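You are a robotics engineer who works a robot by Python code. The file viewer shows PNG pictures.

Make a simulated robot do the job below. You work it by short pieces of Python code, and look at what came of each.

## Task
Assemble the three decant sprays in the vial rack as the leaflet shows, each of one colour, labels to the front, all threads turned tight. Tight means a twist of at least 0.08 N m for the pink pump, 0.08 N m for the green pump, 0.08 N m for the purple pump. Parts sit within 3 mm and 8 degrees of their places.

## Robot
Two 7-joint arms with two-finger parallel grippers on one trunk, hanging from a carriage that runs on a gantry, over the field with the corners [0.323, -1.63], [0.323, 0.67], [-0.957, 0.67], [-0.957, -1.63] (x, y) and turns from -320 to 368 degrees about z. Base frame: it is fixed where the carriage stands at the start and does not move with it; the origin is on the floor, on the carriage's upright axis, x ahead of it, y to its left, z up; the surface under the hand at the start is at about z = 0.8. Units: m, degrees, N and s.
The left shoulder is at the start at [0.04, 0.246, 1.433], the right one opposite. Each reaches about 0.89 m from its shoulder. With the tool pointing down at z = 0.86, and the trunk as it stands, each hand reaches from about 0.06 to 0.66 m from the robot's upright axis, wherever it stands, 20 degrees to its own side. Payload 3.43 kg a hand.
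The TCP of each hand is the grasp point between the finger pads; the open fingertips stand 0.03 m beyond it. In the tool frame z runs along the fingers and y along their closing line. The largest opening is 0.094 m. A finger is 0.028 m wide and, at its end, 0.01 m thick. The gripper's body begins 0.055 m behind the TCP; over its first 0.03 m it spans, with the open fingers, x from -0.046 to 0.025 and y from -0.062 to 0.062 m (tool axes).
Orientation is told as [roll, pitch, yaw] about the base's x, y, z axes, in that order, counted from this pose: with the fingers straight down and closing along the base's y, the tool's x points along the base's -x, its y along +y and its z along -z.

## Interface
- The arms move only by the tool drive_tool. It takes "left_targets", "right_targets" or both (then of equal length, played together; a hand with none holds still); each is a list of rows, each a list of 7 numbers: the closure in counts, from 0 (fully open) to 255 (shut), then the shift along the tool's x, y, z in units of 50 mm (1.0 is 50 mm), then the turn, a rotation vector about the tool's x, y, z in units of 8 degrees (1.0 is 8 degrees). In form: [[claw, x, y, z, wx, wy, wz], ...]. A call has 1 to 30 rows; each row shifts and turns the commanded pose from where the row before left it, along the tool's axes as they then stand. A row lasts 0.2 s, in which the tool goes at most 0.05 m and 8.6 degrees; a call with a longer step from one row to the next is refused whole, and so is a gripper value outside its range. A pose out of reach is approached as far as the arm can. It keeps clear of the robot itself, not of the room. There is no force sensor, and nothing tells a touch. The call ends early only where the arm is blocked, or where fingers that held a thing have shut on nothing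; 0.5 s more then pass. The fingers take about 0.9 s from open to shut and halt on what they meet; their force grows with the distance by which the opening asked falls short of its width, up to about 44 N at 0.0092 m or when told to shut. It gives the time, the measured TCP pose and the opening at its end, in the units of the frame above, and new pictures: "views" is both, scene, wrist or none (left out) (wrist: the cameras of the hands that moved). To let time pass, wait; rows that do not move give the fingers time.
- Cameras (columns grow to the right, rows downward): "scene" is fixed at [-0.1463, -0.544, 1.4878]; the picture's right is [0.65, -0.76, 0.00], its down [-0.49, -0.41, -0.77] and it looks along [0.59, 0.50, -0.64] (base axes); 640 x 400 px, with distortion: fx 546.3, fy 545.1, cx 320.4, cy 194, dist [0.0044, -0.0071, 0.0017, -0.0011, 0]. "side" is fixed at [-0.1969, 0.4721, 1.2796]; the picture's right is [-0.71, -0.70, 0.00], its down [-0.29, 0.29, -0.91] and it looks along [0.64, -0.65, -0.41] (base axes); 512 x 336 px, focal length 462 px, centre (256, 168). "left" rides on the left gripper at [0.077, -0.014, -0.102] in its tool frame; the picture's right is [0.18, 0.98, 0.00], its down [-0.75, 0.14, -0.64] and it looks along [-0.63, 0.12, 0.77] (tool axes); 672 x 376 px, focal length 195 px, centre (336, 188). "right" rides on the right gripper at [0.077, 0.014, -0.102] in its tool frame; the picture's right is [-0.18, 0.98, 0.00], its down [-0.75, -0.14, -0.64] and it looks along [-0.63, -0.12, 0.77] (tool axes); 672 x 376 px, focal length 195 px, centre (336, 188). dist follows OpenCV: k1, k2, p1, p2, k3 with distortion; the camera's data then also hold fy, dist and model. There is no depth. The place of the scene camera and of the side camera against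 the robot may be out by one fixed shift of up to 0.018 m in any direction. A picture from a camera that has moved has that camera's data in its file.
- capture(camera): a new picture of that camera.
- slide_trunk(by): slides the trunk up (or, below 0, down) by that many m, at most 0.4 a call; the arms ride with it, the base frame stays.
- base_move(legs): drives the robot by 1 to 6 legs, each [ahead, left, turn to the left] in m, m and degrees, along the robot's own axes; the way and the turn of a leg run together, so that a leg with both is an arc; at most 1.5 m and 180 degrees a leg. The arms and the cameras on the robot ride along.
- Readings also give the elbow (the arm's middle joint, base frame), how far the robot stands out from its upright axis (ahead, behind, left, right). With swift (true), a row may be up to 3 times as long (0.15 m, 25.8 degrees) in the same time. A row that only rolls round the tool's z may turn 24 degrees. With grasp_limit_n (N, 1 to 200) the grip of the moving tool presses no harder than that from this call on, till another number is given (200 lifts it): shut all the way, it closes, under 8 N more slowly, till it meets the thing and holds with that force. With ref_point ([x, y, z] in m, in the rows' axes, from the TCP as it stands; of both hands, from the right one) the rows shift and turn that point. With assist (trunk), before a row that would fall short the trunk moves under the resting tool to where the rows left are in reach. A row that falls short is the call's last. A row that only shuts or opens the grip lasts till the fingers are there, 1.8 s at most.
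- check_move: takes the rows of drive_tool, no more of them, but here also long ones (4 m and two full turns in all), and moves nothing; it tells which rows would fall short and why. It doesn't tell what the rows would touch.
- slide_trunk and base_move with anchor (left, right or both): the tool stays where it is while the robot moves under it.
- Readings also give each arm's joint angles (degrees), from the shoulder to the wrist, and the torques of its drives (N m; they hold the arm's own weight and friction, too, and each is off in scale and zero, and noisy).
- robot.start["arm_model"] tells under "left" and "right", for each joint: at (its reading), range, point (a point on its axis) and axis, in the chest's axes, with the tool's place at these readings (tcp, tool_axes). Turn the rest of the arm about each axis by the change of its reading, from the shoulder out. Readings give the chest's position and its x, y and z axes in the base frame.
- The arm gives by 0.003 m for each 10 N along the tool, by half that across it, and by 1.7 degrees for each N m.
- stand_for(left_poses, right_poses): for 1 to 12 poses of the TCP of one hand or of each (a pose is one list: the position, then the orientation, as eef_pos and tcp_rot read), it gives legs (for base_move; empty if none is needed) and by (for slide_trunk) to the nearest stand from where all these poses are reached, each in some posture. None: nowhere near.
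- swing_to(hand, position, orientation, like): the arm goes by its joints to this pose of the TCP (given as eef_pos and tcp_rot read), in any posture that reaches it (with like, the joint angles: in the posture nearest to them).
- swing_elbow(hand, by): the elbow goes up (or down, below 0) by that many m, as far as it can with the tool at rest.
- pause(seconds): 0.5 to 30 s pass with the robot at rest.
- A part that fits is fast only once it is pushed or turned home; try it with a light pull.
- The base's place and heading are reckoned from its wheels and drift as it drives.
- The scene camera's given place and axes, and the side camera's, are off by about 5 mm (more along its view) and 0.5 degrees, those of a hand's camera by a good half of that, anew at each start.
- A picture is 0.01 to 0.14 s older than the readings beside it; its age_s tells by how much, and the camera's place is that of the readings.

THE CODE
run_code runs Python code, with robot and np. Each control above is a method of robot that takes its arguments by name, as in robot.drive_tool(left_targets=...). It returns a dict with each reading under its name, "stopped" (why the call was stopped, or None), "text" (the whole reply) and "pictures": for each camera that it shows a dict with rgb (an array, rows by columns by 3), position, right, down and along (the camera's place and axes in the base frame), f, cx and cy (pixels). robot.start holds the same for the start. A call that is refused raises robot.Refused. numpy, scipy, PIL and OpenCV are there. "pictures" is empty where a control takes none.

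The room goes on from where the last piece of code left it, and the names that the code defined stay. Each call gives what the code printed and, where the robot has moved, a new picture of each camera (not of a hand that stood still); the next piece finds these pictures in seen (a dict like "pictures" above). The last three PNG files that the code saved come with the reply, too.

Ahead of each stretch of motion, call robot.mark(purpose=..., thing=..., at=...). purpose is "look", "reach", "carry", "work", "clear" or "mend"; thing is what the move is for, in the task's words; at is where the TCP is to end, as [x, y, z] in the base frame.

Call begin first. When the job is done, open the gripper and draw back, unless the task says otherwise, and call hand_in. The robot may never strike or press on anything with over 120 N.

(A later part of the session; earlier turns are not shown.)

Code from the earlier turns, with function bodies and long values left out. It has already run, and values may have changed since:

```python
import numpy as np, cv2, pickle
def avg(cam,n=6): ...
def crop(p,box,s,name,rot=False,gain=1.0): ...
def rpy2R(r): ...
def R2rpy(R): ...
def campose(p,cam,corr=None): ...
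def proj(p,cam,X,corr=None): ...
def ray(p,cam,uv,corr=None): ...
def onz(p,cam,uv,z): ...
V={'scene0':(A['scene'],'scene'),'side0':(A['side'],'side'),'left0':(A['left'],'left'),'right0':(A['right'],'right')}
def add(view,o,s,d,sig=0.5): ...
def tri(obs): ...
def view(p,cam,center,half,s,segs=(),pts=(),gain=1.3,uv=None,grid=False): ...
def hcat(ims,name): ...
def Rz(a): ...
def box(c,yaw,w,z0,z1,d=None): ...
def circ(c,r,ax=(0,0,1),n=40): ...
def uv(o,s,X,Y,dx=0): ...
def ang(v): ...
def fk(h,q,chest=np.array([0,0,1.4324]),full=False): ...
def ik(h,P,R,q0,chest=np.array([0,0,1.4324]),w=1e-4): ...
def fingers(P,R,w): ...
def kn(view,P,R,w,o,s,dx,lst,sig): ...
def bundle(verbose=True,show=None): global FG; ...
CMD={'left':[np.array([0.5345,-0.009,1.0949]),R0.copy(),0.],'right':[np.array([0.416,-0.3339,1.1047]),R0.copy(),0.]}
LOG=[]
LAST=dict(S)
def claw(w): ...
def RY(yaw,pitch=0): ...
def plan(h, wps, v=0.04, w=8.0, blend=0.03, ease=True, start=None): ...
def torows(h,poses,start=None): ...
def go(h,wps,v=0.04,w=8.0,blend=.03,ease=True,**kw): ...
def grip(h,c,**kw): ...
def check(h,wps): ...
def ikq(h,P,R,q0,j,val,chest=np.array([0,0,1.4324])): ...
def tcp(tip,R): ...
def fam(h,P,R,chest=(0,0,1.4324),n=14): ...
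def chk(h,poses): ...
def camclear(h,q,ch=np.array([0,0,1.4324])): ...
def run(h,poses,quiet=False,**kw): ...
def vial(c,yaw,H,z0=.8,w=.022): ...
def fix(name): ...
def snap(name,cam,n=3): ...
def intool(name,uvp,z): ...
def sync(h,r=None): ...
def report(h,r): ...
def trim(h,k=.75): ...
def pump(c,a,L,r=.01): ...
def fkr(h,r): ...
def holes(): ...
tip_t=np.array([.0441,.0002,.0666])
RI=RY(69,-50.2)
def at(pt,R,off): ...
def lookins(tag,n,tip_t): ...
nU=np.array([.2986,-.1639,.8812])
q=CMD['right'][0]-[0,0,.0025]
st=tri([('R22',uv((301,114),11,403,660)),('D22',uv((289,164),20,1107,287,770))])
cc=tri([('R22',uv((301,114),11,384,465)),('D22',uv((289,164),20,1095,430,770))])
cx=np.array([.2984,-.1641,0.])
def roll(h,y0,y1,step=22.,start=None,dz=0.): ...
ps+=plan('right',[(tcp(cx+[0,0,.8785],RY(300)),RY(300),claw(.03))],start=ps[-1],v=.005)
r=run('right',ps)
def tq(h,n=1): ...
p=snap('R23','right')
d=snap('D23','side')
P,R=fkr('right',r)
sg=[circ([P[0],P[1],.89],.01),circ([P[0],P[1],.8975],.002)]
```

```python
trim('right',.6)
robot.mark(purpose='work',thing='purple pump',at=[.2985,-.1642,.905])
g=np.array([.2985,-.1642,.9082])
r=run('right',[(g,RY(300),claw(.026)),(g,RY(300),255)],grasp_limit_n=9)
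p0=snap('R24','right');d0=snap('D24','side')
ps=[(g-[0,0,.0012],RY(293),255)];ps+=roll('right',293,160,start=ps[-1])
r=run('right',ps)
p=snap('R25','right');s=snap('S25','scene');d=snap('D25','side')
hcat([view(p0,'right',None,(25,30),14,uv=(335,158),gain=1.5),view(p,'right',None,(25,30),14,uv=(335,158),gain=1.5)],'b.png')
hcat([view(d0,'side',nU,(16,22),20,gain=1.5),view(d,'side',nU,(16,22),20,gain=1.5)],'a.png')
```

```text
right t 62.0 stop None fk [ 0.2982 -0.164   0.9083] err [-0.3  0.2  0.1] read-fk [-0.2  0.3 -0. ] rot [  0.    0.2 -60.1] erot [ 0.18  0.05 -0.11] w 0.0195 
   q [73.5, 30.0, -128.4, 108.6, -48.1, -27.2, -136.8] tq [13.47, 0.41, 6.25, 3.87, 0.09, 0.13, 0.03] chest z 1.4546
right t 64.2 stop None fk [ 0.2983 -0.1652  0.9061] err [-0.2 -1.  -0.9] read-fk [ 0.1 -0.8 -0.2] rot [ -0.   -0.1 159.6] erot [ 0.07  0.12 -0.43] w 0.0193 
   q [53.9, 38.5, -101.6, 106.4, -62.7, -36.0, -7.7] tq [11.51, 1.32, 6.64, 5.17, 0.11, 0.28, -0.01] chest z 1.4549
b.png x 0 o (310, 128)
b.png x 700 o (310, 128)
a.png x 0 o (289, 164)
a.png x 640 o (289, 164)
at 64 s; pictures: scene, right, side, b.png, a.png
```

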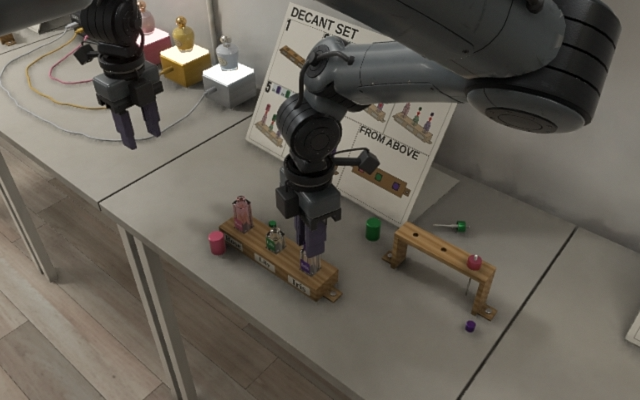

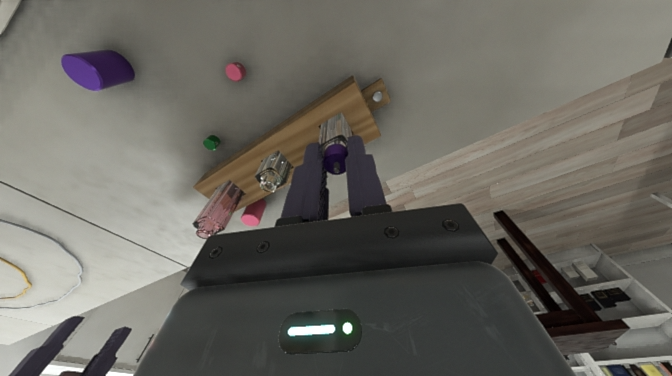

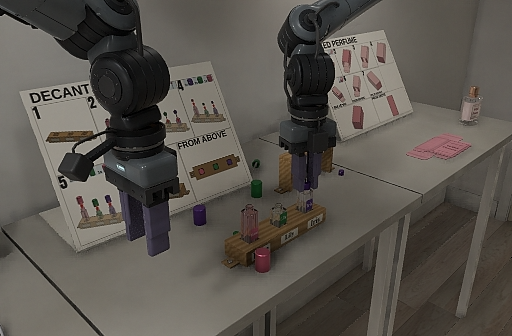

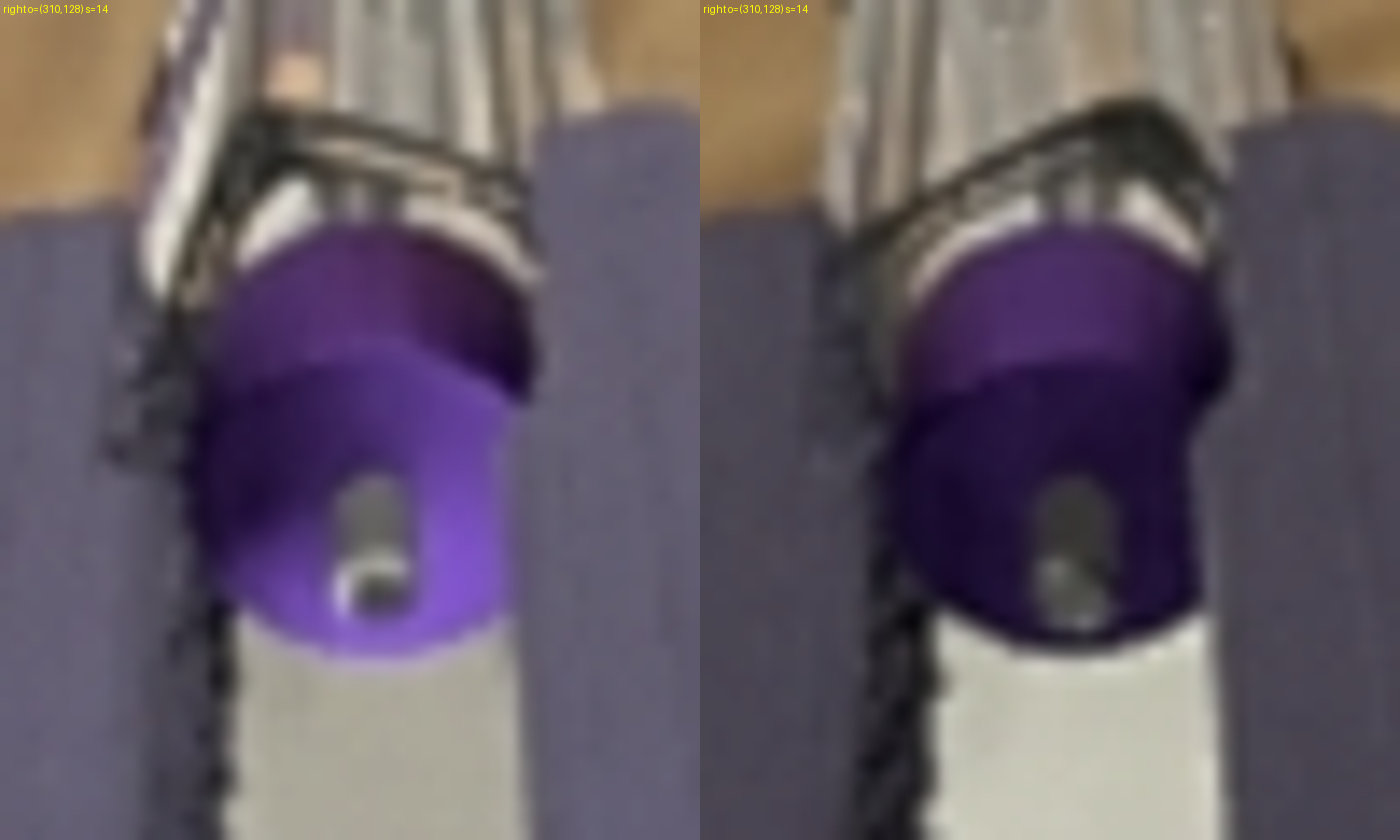

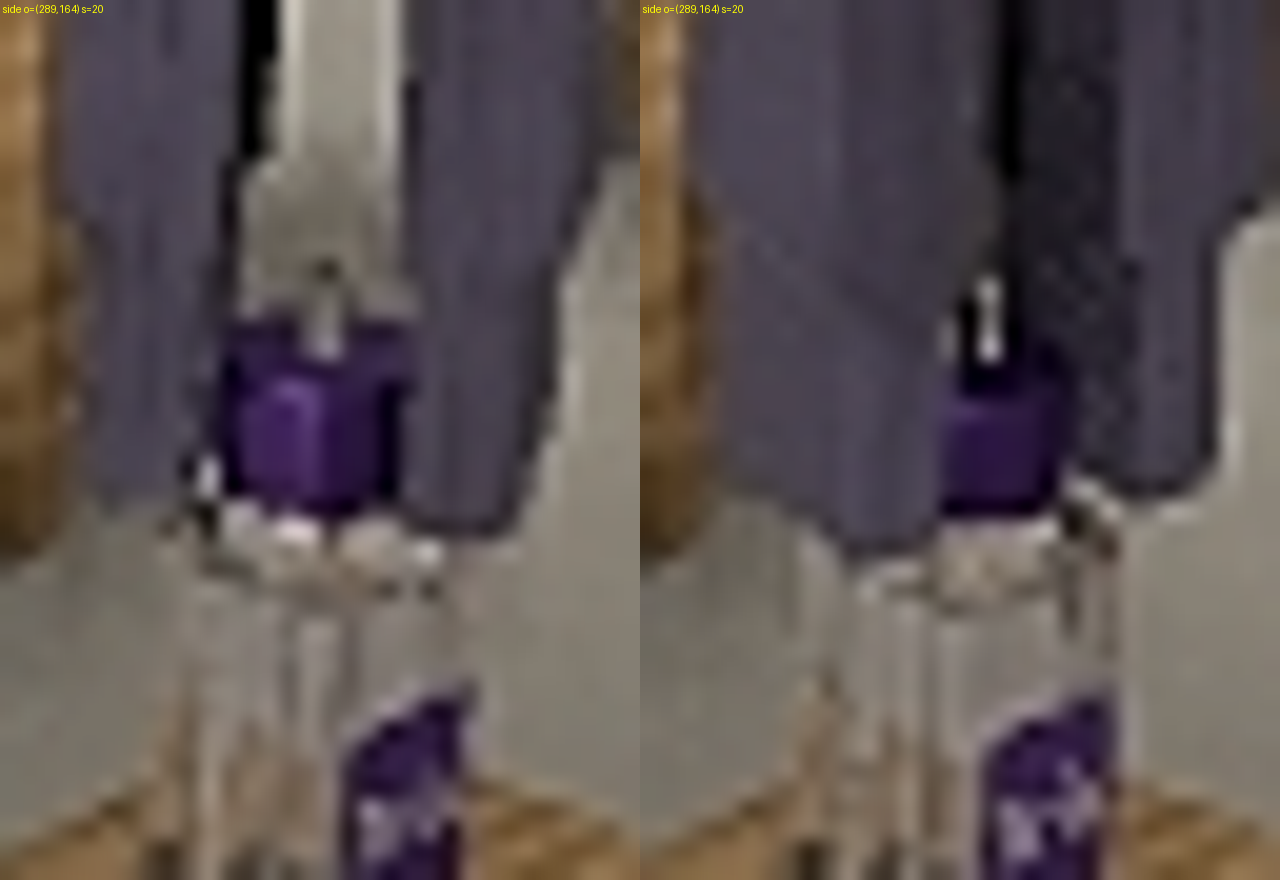

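```python
ps=[(CMD['right'][0]-[0,-.0003,.0015],RY(153),255)];ps+=roll('right',153,10,start=ps[-1])
r=run('right',ps)
p=snap('R26','right');s=snap('S26','scene');d=snap('D26','side')
hcat([view(p0,'right',None,(25,30),14,uv=(335,158),gain=1.5),view(p,'right',None,(25,30),14,uv=(335,158),gain=1.5)],'b.png')
hcat([view(d0,'side',nU,(16,22),20,gain=1.5),view(d,'side',nU,(16,22),20,gain=1.5)],'a.png')
print([l for l in r['text'].split('\n') if 'allow' in l])
```

```text
right t 66.3 stop None fk [ 0.2991 -0.1639  0.9055] err [ 0.6  0.  -0. ] read-fk [ 0.1 -1.1 -0.6] rot [0.  0.1 9.9] erot [-0.01  0.15 -0.08] w 0.0193 
   q [34.9, 38.8, -76.1, 104.3, -74.3, -45.0, 133.6] tq [9.84, 2.34, 6.76, 5.67, 0.44, 0.1, 0.08] chest z 1.4548
b.png x 0 o (310, 128)
b.png x 700 o (310, 128)
a.png x 0 o (289, 164)
a.png x 640 o (289, 164)
["right joints allow a turn about the tool's z of: [40.0, -330.0]"]
at 66 s; pictures: scene, right, side, b.png, a.png
```

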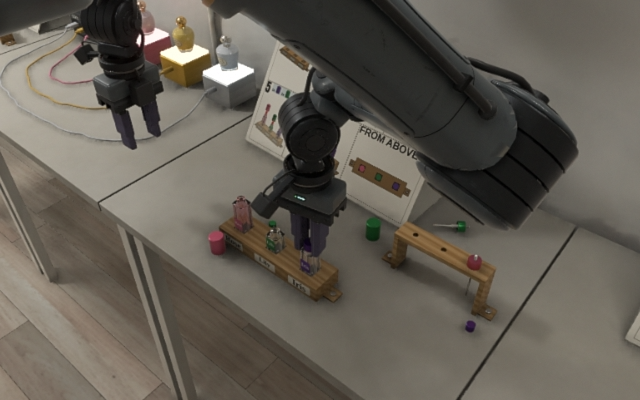

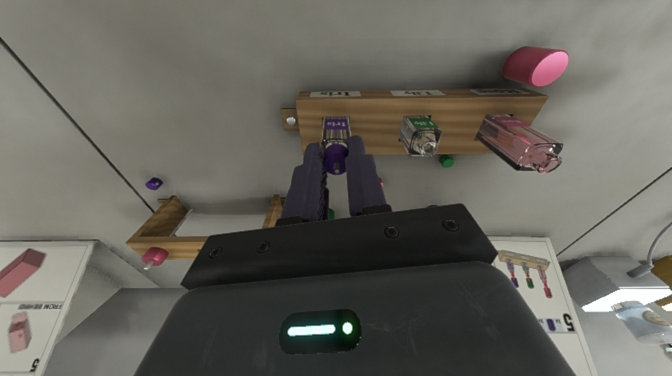

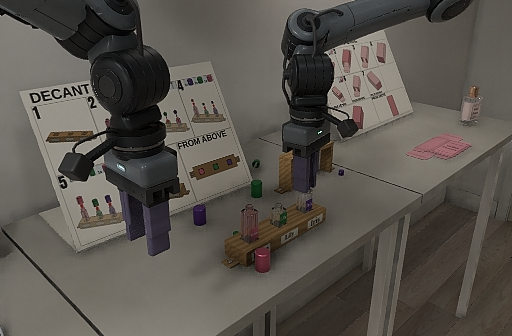

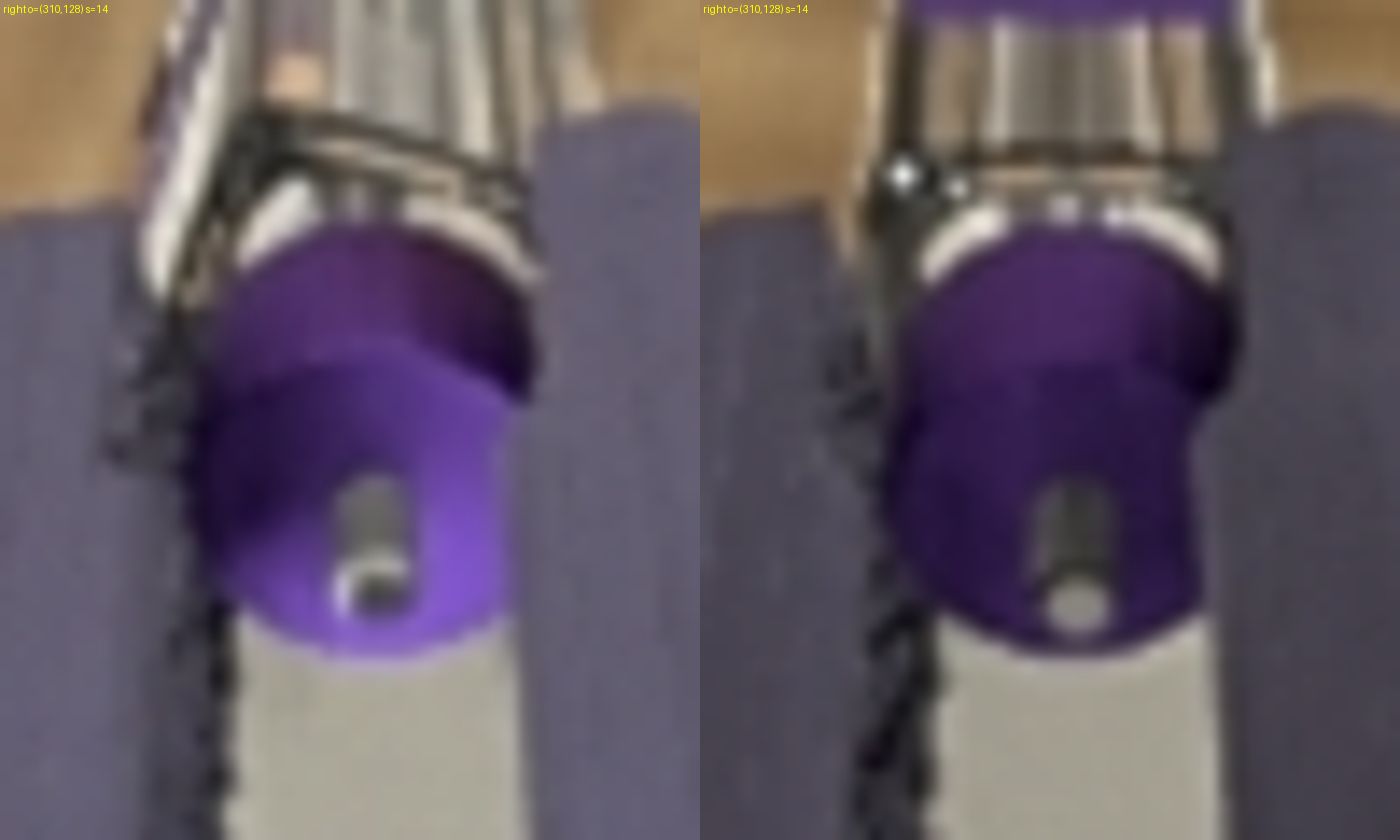

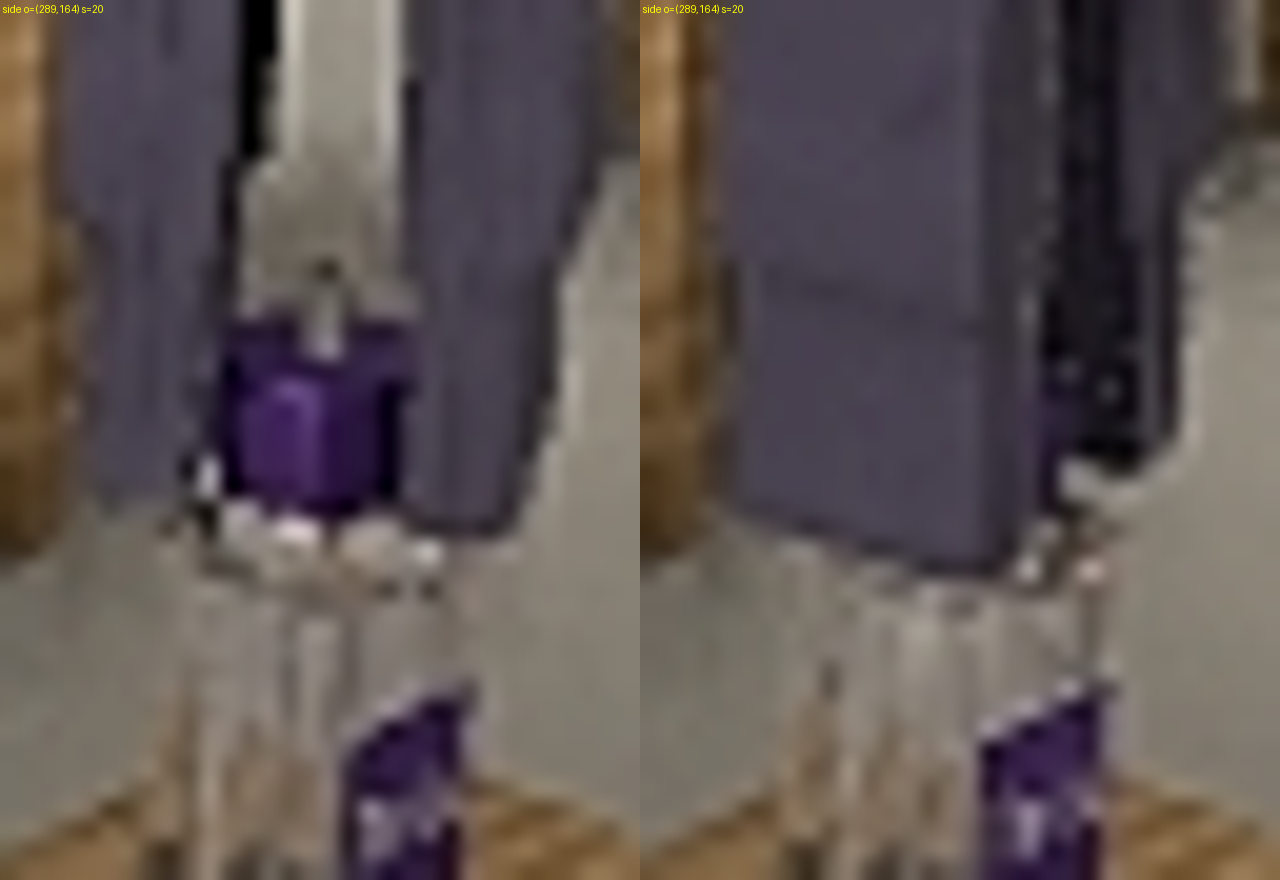

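```python
def tq(h,n=2):
    a=[robot.pause(seconds=.5)[h+'_joint torques'] for i in range(n)];print('tq7',[x[6] for x in a]);return np.mean(a,0)
print([l[2]['right_joint torques'][6] for l in LOG])
print(tq('right',1))
g=np.array([.2985,-.1640,.9068])
ps=[(CMD['right'][0],RY(10),claw(.03)),(g,RY(17),claw(.03))];ps+=roll('right',17,290,start=ps[-1]);ps+=[(g,RY(290),255)]
r=run('right',ps,grasp_limit_n=9)
p0=snap('R27','right');d0=snap('D27','side')
ps=[(g-[0,0,.001],RY(283),255)];ps+=roll('right',283,215,start=ps[-1])
r=run('right',ps)
p=snap('R28','right');d=snap('D28','side')
hcat([view(p0,'right',None,(25,35),14,uv=(335,145),gain=1.5),view(p,'right',None,(25,35),14,uv=(335,145),gain=1.5)],'b.png')
hcat([view(V['D24'][0],'side',nU,(12,22),20,gain=1.5),view(d0,'side',nU,(12,22),20,gain=1.5),view(d,'side',nU,(12,22),20,gain=1.5)],'a.png')
```

```text
[0.02, 0.02, 0.01, -0.01, 0.02, 0.01, 0.0, 0.02, -0.01, 0.02, -0.01, -0.02, 0.03, 0.03, 0.03, -0.03, 0.01, 0.03, 0.03, 0.02, 0.04, 0.03, 0.05, -0.01, 0.05, 0.06, 0.03, -0.01, 0.08]
tq7 [-0.02]
[ 9.99  2.28  6.17  5.66  0.45  0.23 -0.02]
right t 72.2 stop None fk [ 0.2982 -0.1641  0.906 ] err [-0.3 -0.1 -0.8] read-fk [ 0.   0.3 -0.4] rot [ -0.1  -0.  -69.7] erot [-0.06  0.08  0.34] w 0.0202 
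   q [70.8, 31.4, -124.9, 107.9, -50.4, -28.4, -128.9] tq [13.34, 0.5, 6.37, 4.04, 0.04, 0.12, 0.02] chest z 1.454
right t 73.8 stop None fk [ 0.2988 -0.1636  0.9054] err [ 0.3  0.4 -0.4] read-fk [-0.2 -0.5 -0.2] rot [   0.1    0.  -145.1] erot [-0.09 -0.08 -0.07] w 0.0202 
   q [60.7, 36.2, -110.9, 106.8, -58.2, -33.2, -59.4] tq [12.4, 0.1, 6.78, 5.54, 0.02, 0.34, -0.03] chest z 1.4542
b.png x 0 o (310, 110)
b.png x 700 o (310, 110)
a.png x 0 o (293, 164)
a.png x 480 o (293, 164)
a.png x 960 o (293, 164)
at 74 s; pictures: scene, right, side, b.png, a.png
```

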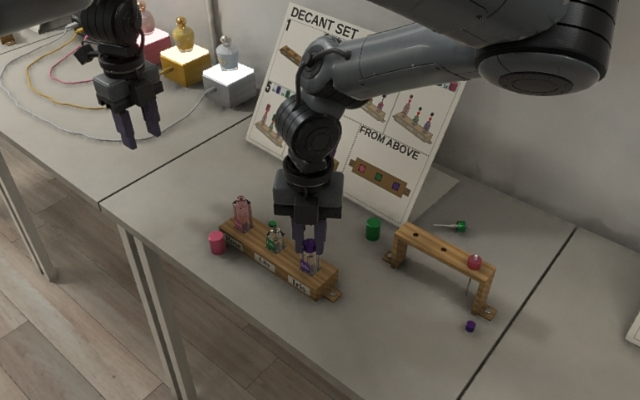

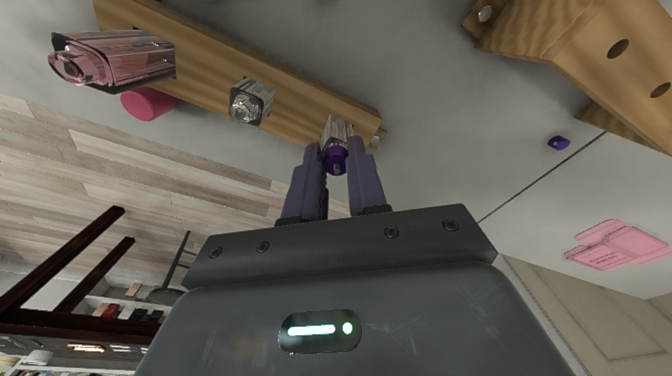

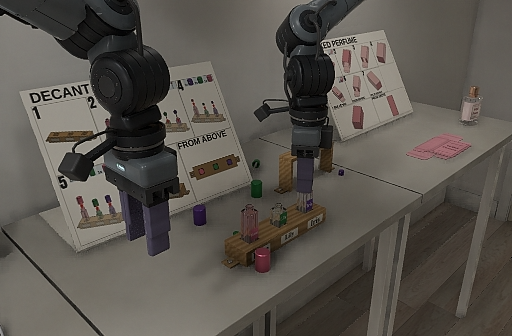

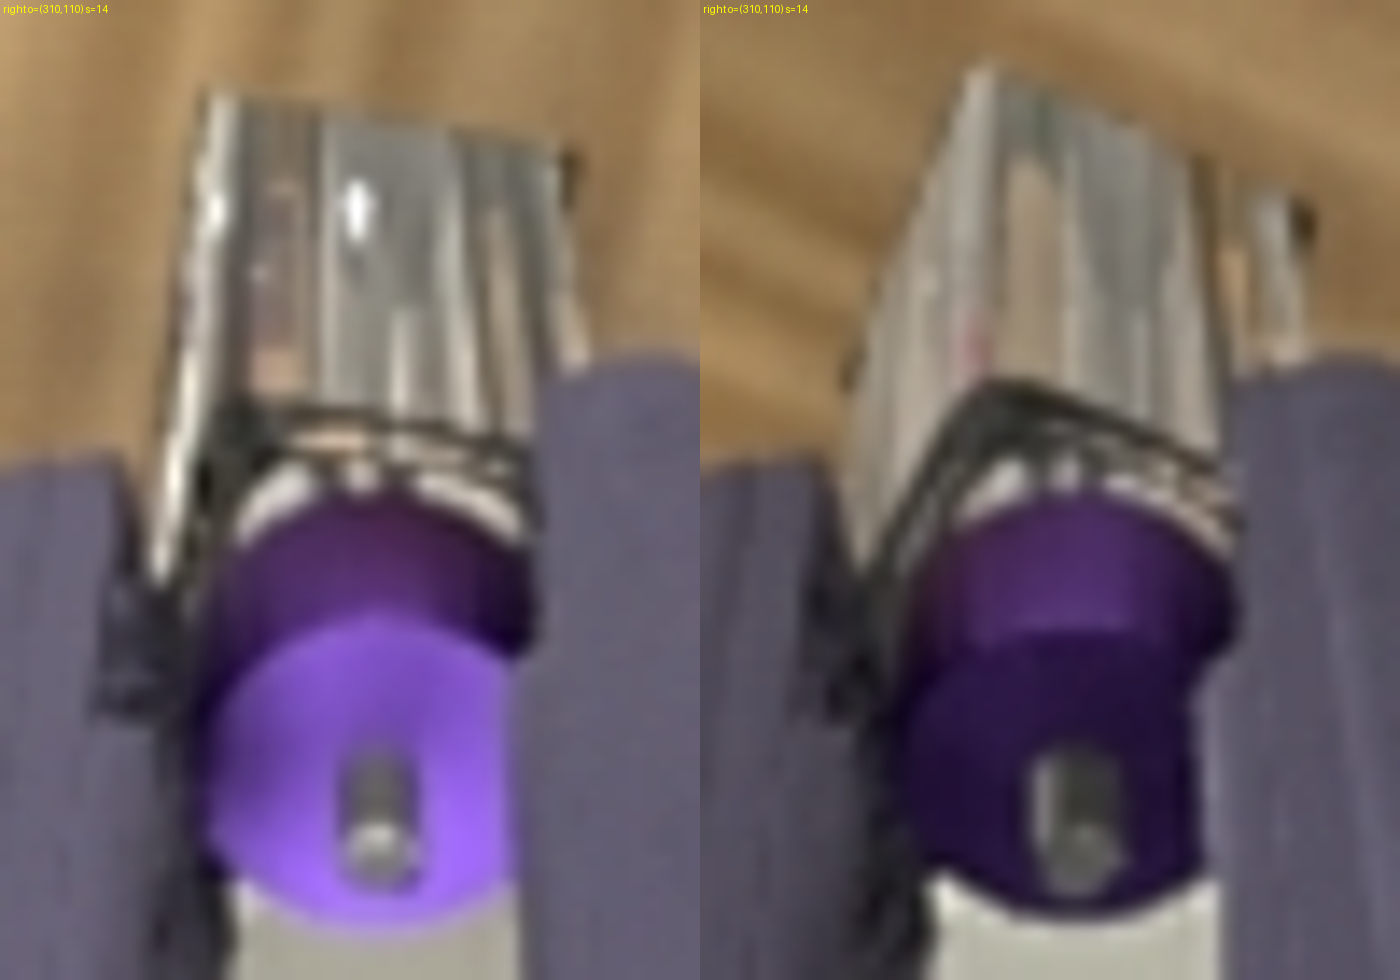

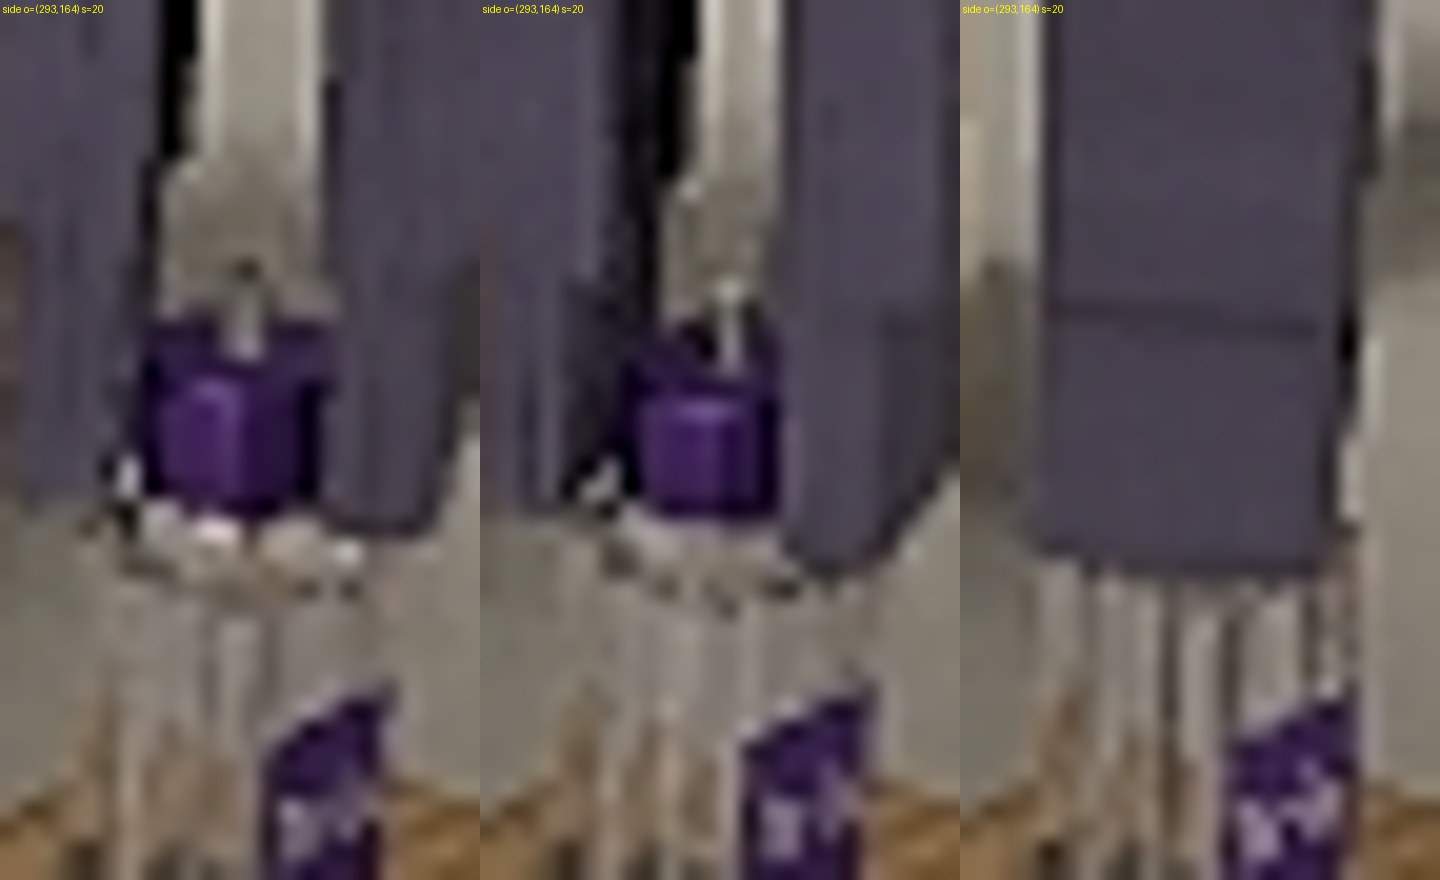

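```python
ps=[(CMD['right'][0]-[0,0,.0006],RY(208),255)];ps+=roll('right',208,110,start=ps[-1])
r=run('right',ps)
p=snap('R29','right');d=snap('D29','side')
hcat([view(p0,'right',None,(25,35),14,uv=(335,145),gain=1.5),view(p,'right',None,(25,35),14,uv=(335,145),gain=1.5)],'b.png')
hcat([view(V['D24'][0],'side',nU,(12,22),20,gain=1.5),view(d0,'side',nU,(12,22),20,gain=1.5),view(d,'side',nU,(12,22),20,gain=1.5)],'a.png')
```

```text
right t 75.5 stop None fk [ 0.298  -0.1637  0.9045] err [-0.5  0.3 -0.7] read-fk [-0.5  0.   0.3] rot [  0.1   0.1 110. ] erot [-0.14  0.05  0.04] w 0.0201 
   q [46.3, 39.1, -91.7, 105.4, -67.4, -39.7, 38.6] tq [11.17, 2.15, 6.82, 5.24, -0.04, 0.12, 0.0] chest z 1.4559
b.png x 0 o (310, 110)
b.png x 700 o (310, 110)
a.png x 0 o (293, 164)
a.png x 480 o (293, 164)
a.png x 960 o (293, 164)
at 75 s; pictures: scene, right, side, b.png, a.png
```

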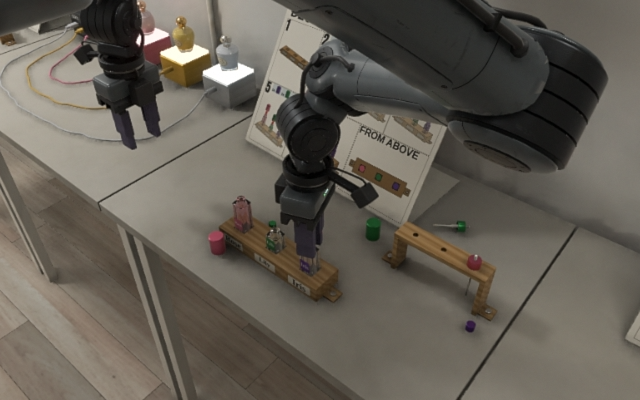

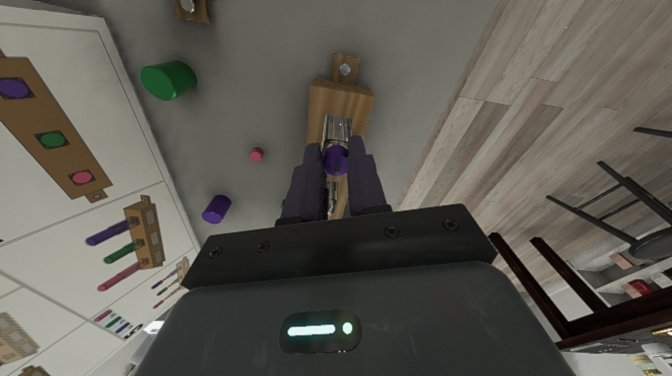

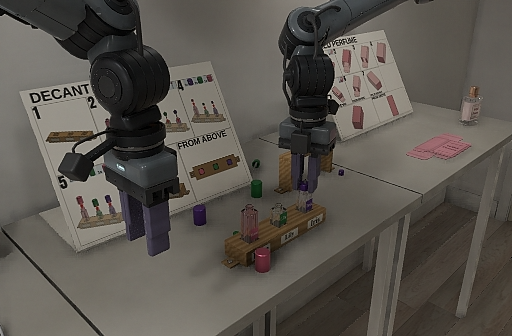

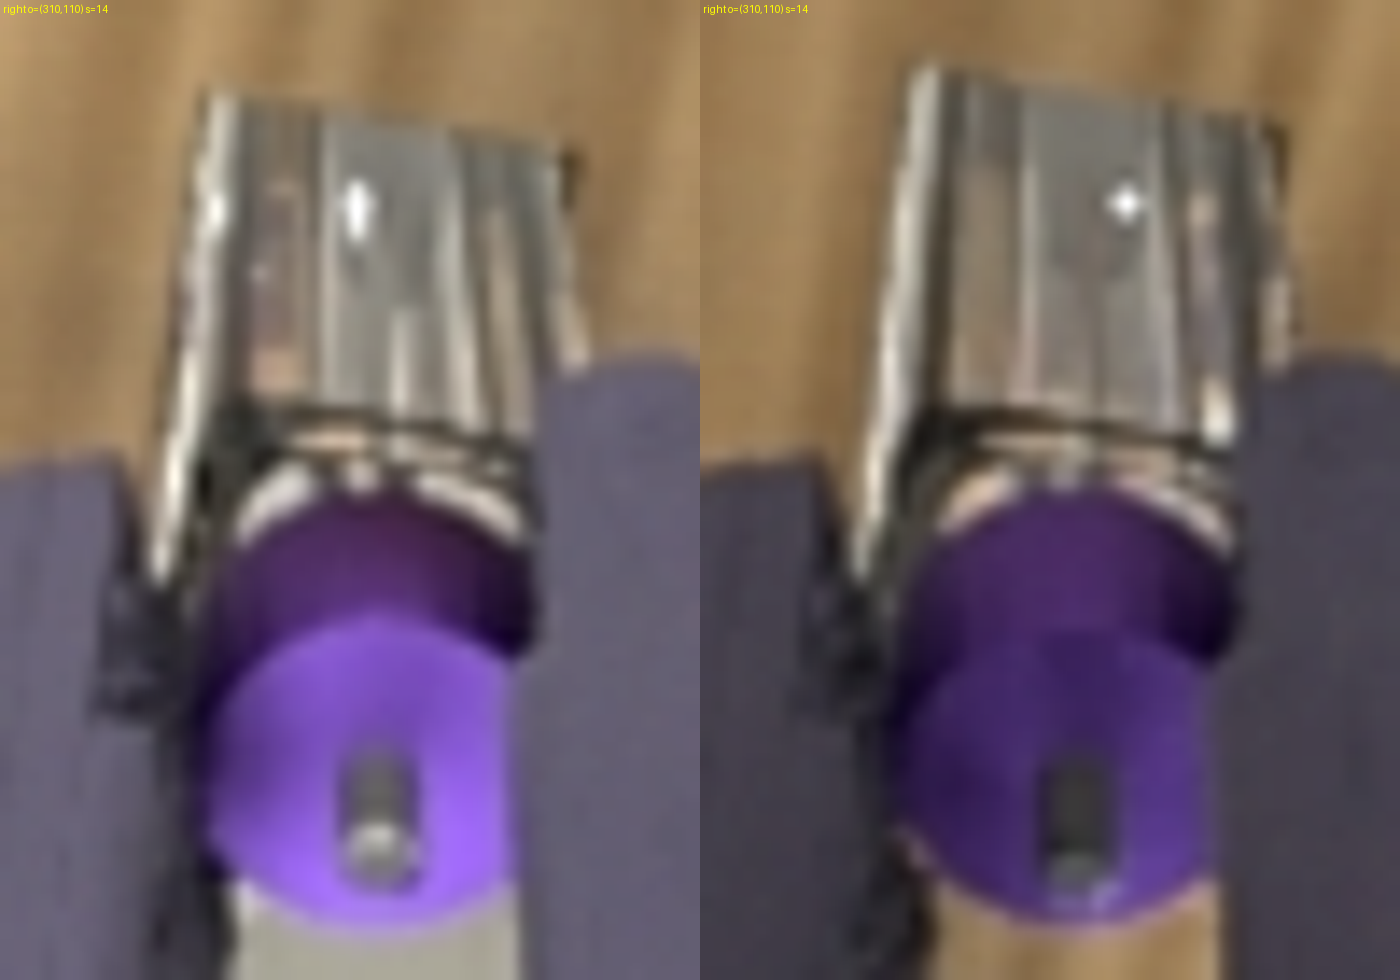

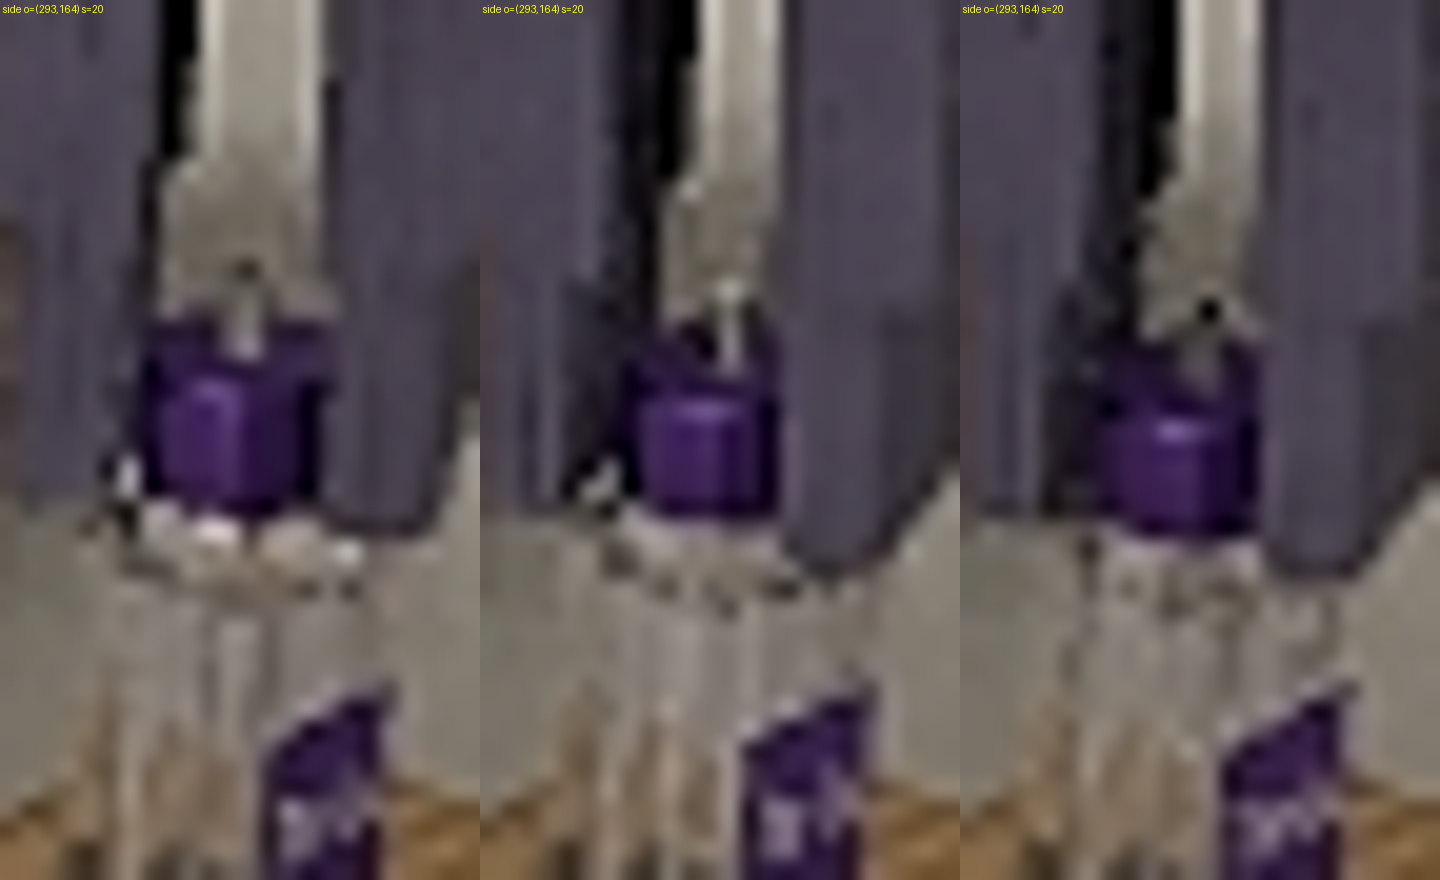

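```python
r=run('right',roll('right',110,45,step=18))
p=snap('R30','right');d=snap('D30','side')
hcat([view(p0,'right',None,(25,35),14,uv=(335,145),gain=1.5),view(p,'right',None,(25,35),14,uv=(335,145),gain=1.5)],'b.png')
```

```text
right t 76.8 stop None fk [ 0.2985 -0.1633  0.9047] err [ 0.   0.7 -0.5] read-fk [ 0.1 -1.  -0. ] rot [-0.2  0.1 45. ] erot [-0.2  -0.03  0.04] w 0.0196 
   q [38.2, 39.0, -80.8, 104.6, -72.3, -43.7, 100.1] tq [10.2, 1.32, 6.5, 6.3, -0.01, 0.21, 0.02] chest z 1.4558
b.png x 0 o (310, 110)
b.png x 700 o (310, 110)
at 77 s; pictures: scene, right, side, b.png
```

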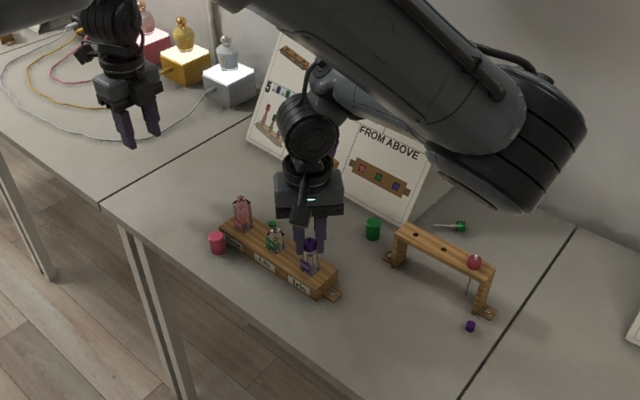

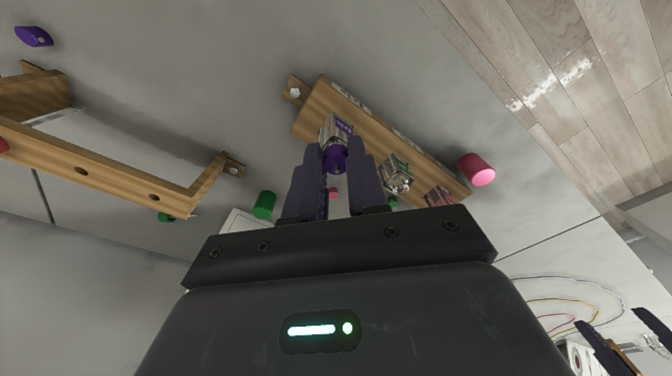

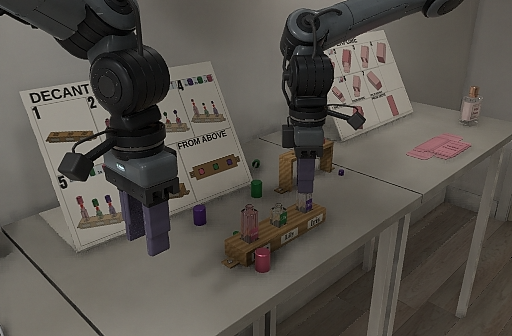

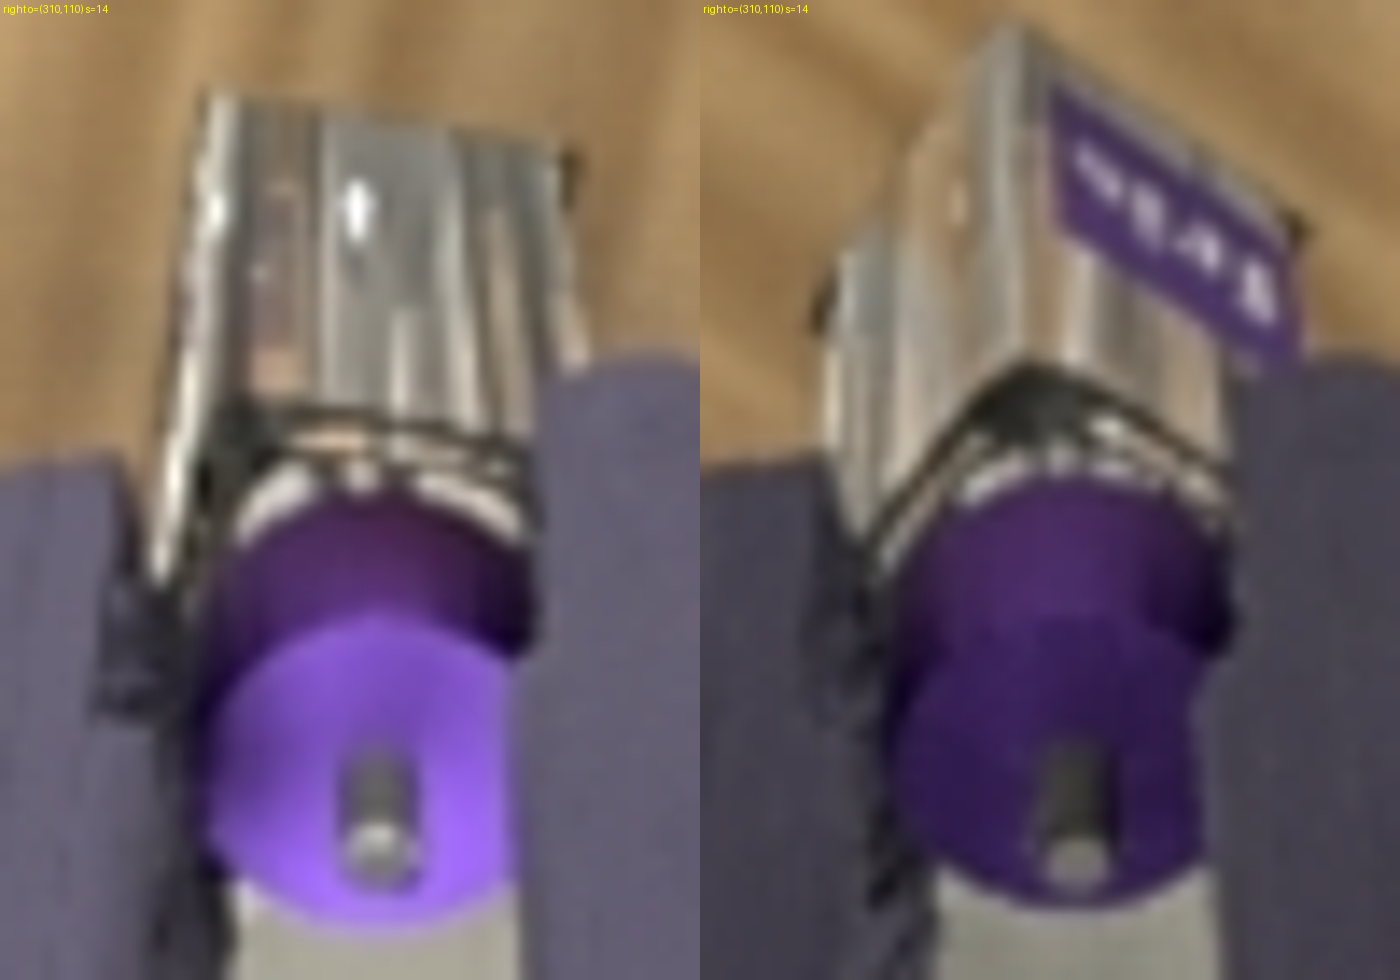

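```python
r=run('right',roll('right',45,-5,step=15))
p=snap('R31','right');d=snap('D31','side')
hcat([view(V['R26'][0],'right',None,(25,35),14,uv=(335,145),gain=1.5),view(p,'right',None,(25,35),14,uv=(335,145),gain=1.5)],'b.png')
```

```text
right t 78.1 stop None fk [ 0.2986 -0.1636  0.9043] err [ 0.1  0.4 -0.9] read-fk [-0.1 -0.8  1.1] rot [-0.2 -0.1 -5.3] erot [-0.25 -0.11 -0.29] w 0.0194 
   q [32.4, 38.3, -73.0, 104.0, -75.6, -46.8, 147.8] tq [10.04, 2.11, 6.35, 6.12, 0.0, 0.23, 0.01] chest z 1.456
b.png x 0 o (310, 110)
b.png x 700 o (310, 110)
at 78 s; pictures: scene, right, side, b.png
```

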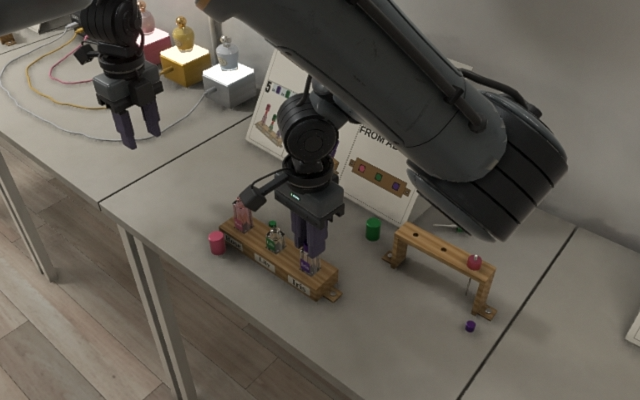

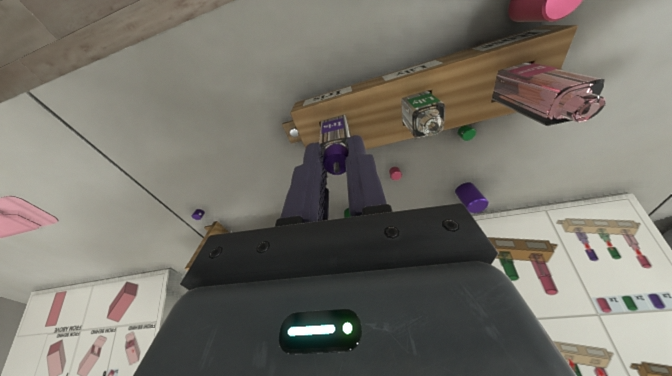

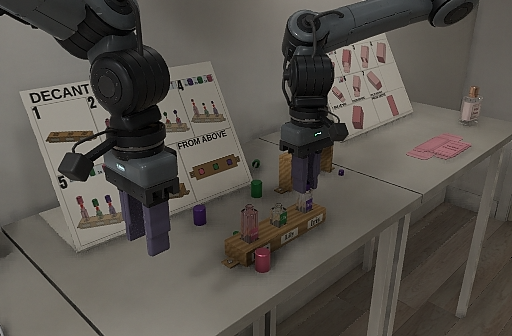

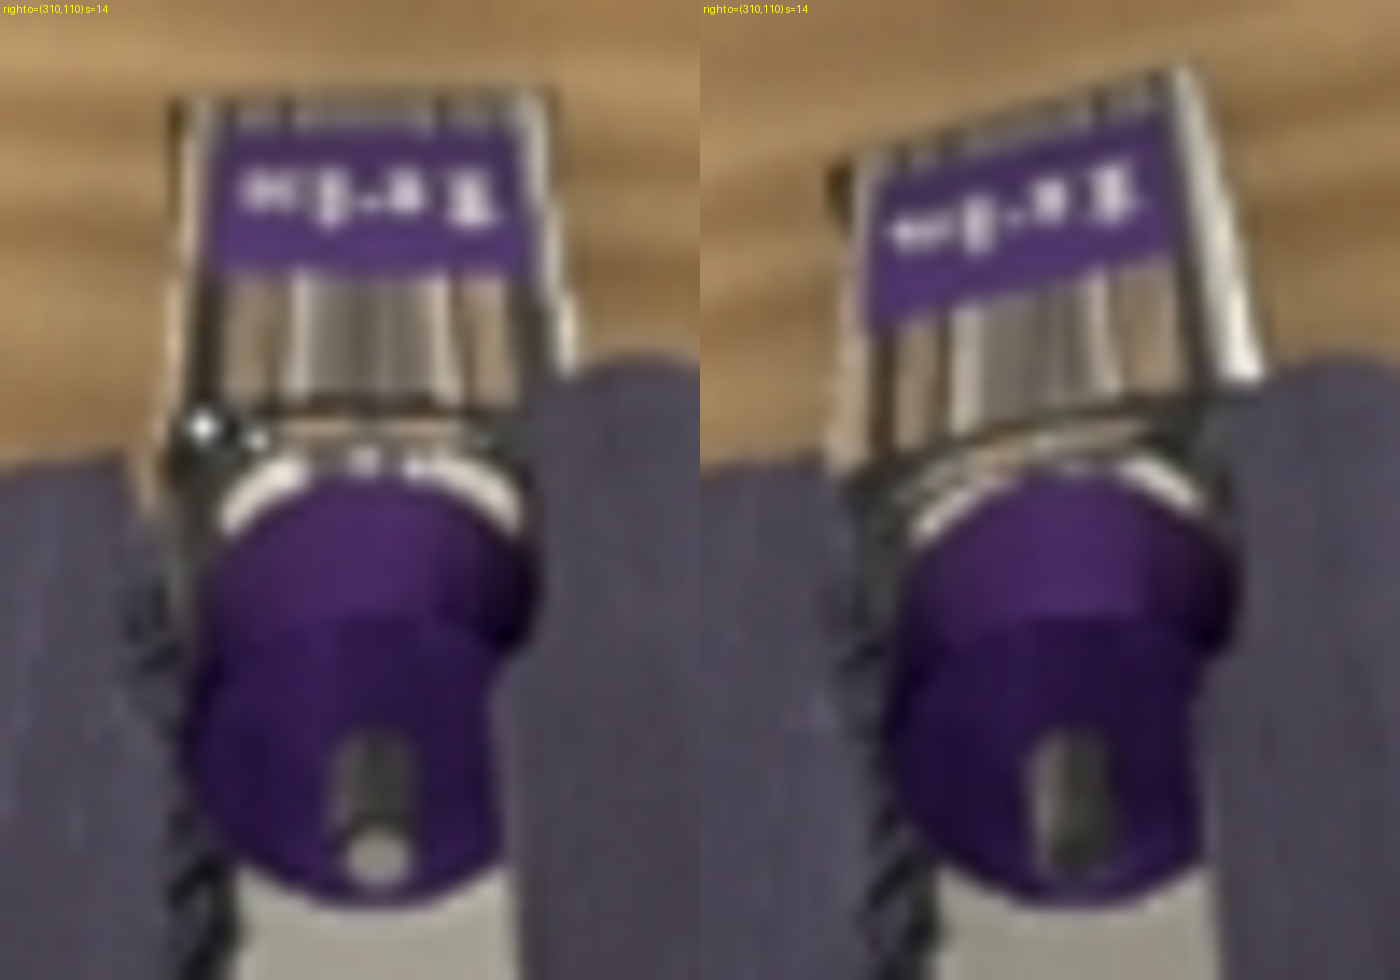

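```python
g=np.array([.2985,-.1640,.9060])
ps=[(CMD['right'][0],RY(-5),claw(.028)),(g,RY(2),claw(.028))];ps+=roll('right',2,200,start=ps[-1]);ps+=[(g,RY(200),255)]
r=run('right',ps,grasp_limit_n=12)
p0=snap('R32','right');d0=snap('D32','side');s0=snap('S32','scene')
r=run('right',roll('right',200,155,step=14))
p=snap('R33','right');d=snap('D33','side')
hcat([view(V['R29'][0],'right',None,(20,35),13,uv=(336,145),gain=1.5),view(p0,'right',None,(20,35),13,uv=(336,145),gain=1.5),view(p,'right',None,(20,35),13,uv=(336,145),gain=1.5)],'b.png')
hcat([view(V['D25'][0],'side',nU,(12,22),20,gain=1.5),view(V['D29'][0],'side',nU,(12,22),20,gain=1.5),view(d,'side',nU,(12,22),20,gain=1.5)],'a.png')
```

```text
right t 82.4 stop None fk [ 0.2991 -0.1643  0.9062] err [ 0.6 -0.3  0.2] read-fk [-1.3 -0.1 -0.5] rot [   0.     0.2 -160.1] erot [ 0.03 -0.24 -0.1 ] w 0.0194 
   q [57.9, 37.4, -107.0, 106.8, -60.0, -34.6, -46.0] tq [12.49, 1.27, 6.87, 4.77, 0.0, 0.14, 0.05] chest z 1.4541
right t 83.8 stop None fk [ 0.2993 -0.1641  0.9057] err [ 0.8 -0.1 -0.3] read-fk [-1.4 -0.  -0. ] rot [  0.1  -0.  154.9] erot [-0.05  0.05 -0.14] w 0.0196 
   q [52.3, 38.5, -99.4, 106.0, -63.9, -36.8, -3.6] tq [11.81, 1.47, 7.05, 5.49, 0.1, 0.08, 0.0] chest z 1.4543
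b.png x 0 o (316, 110)
b.png x 520 o (316, 110)
b.png x 1040 o (316, 110)
a.png x 0 o (293, 164)
a.png x 480 o (293, 164)
a.png x 960 o (293, 164)
at 84 s; pictures: scene, right, side, b.png, a.png
```

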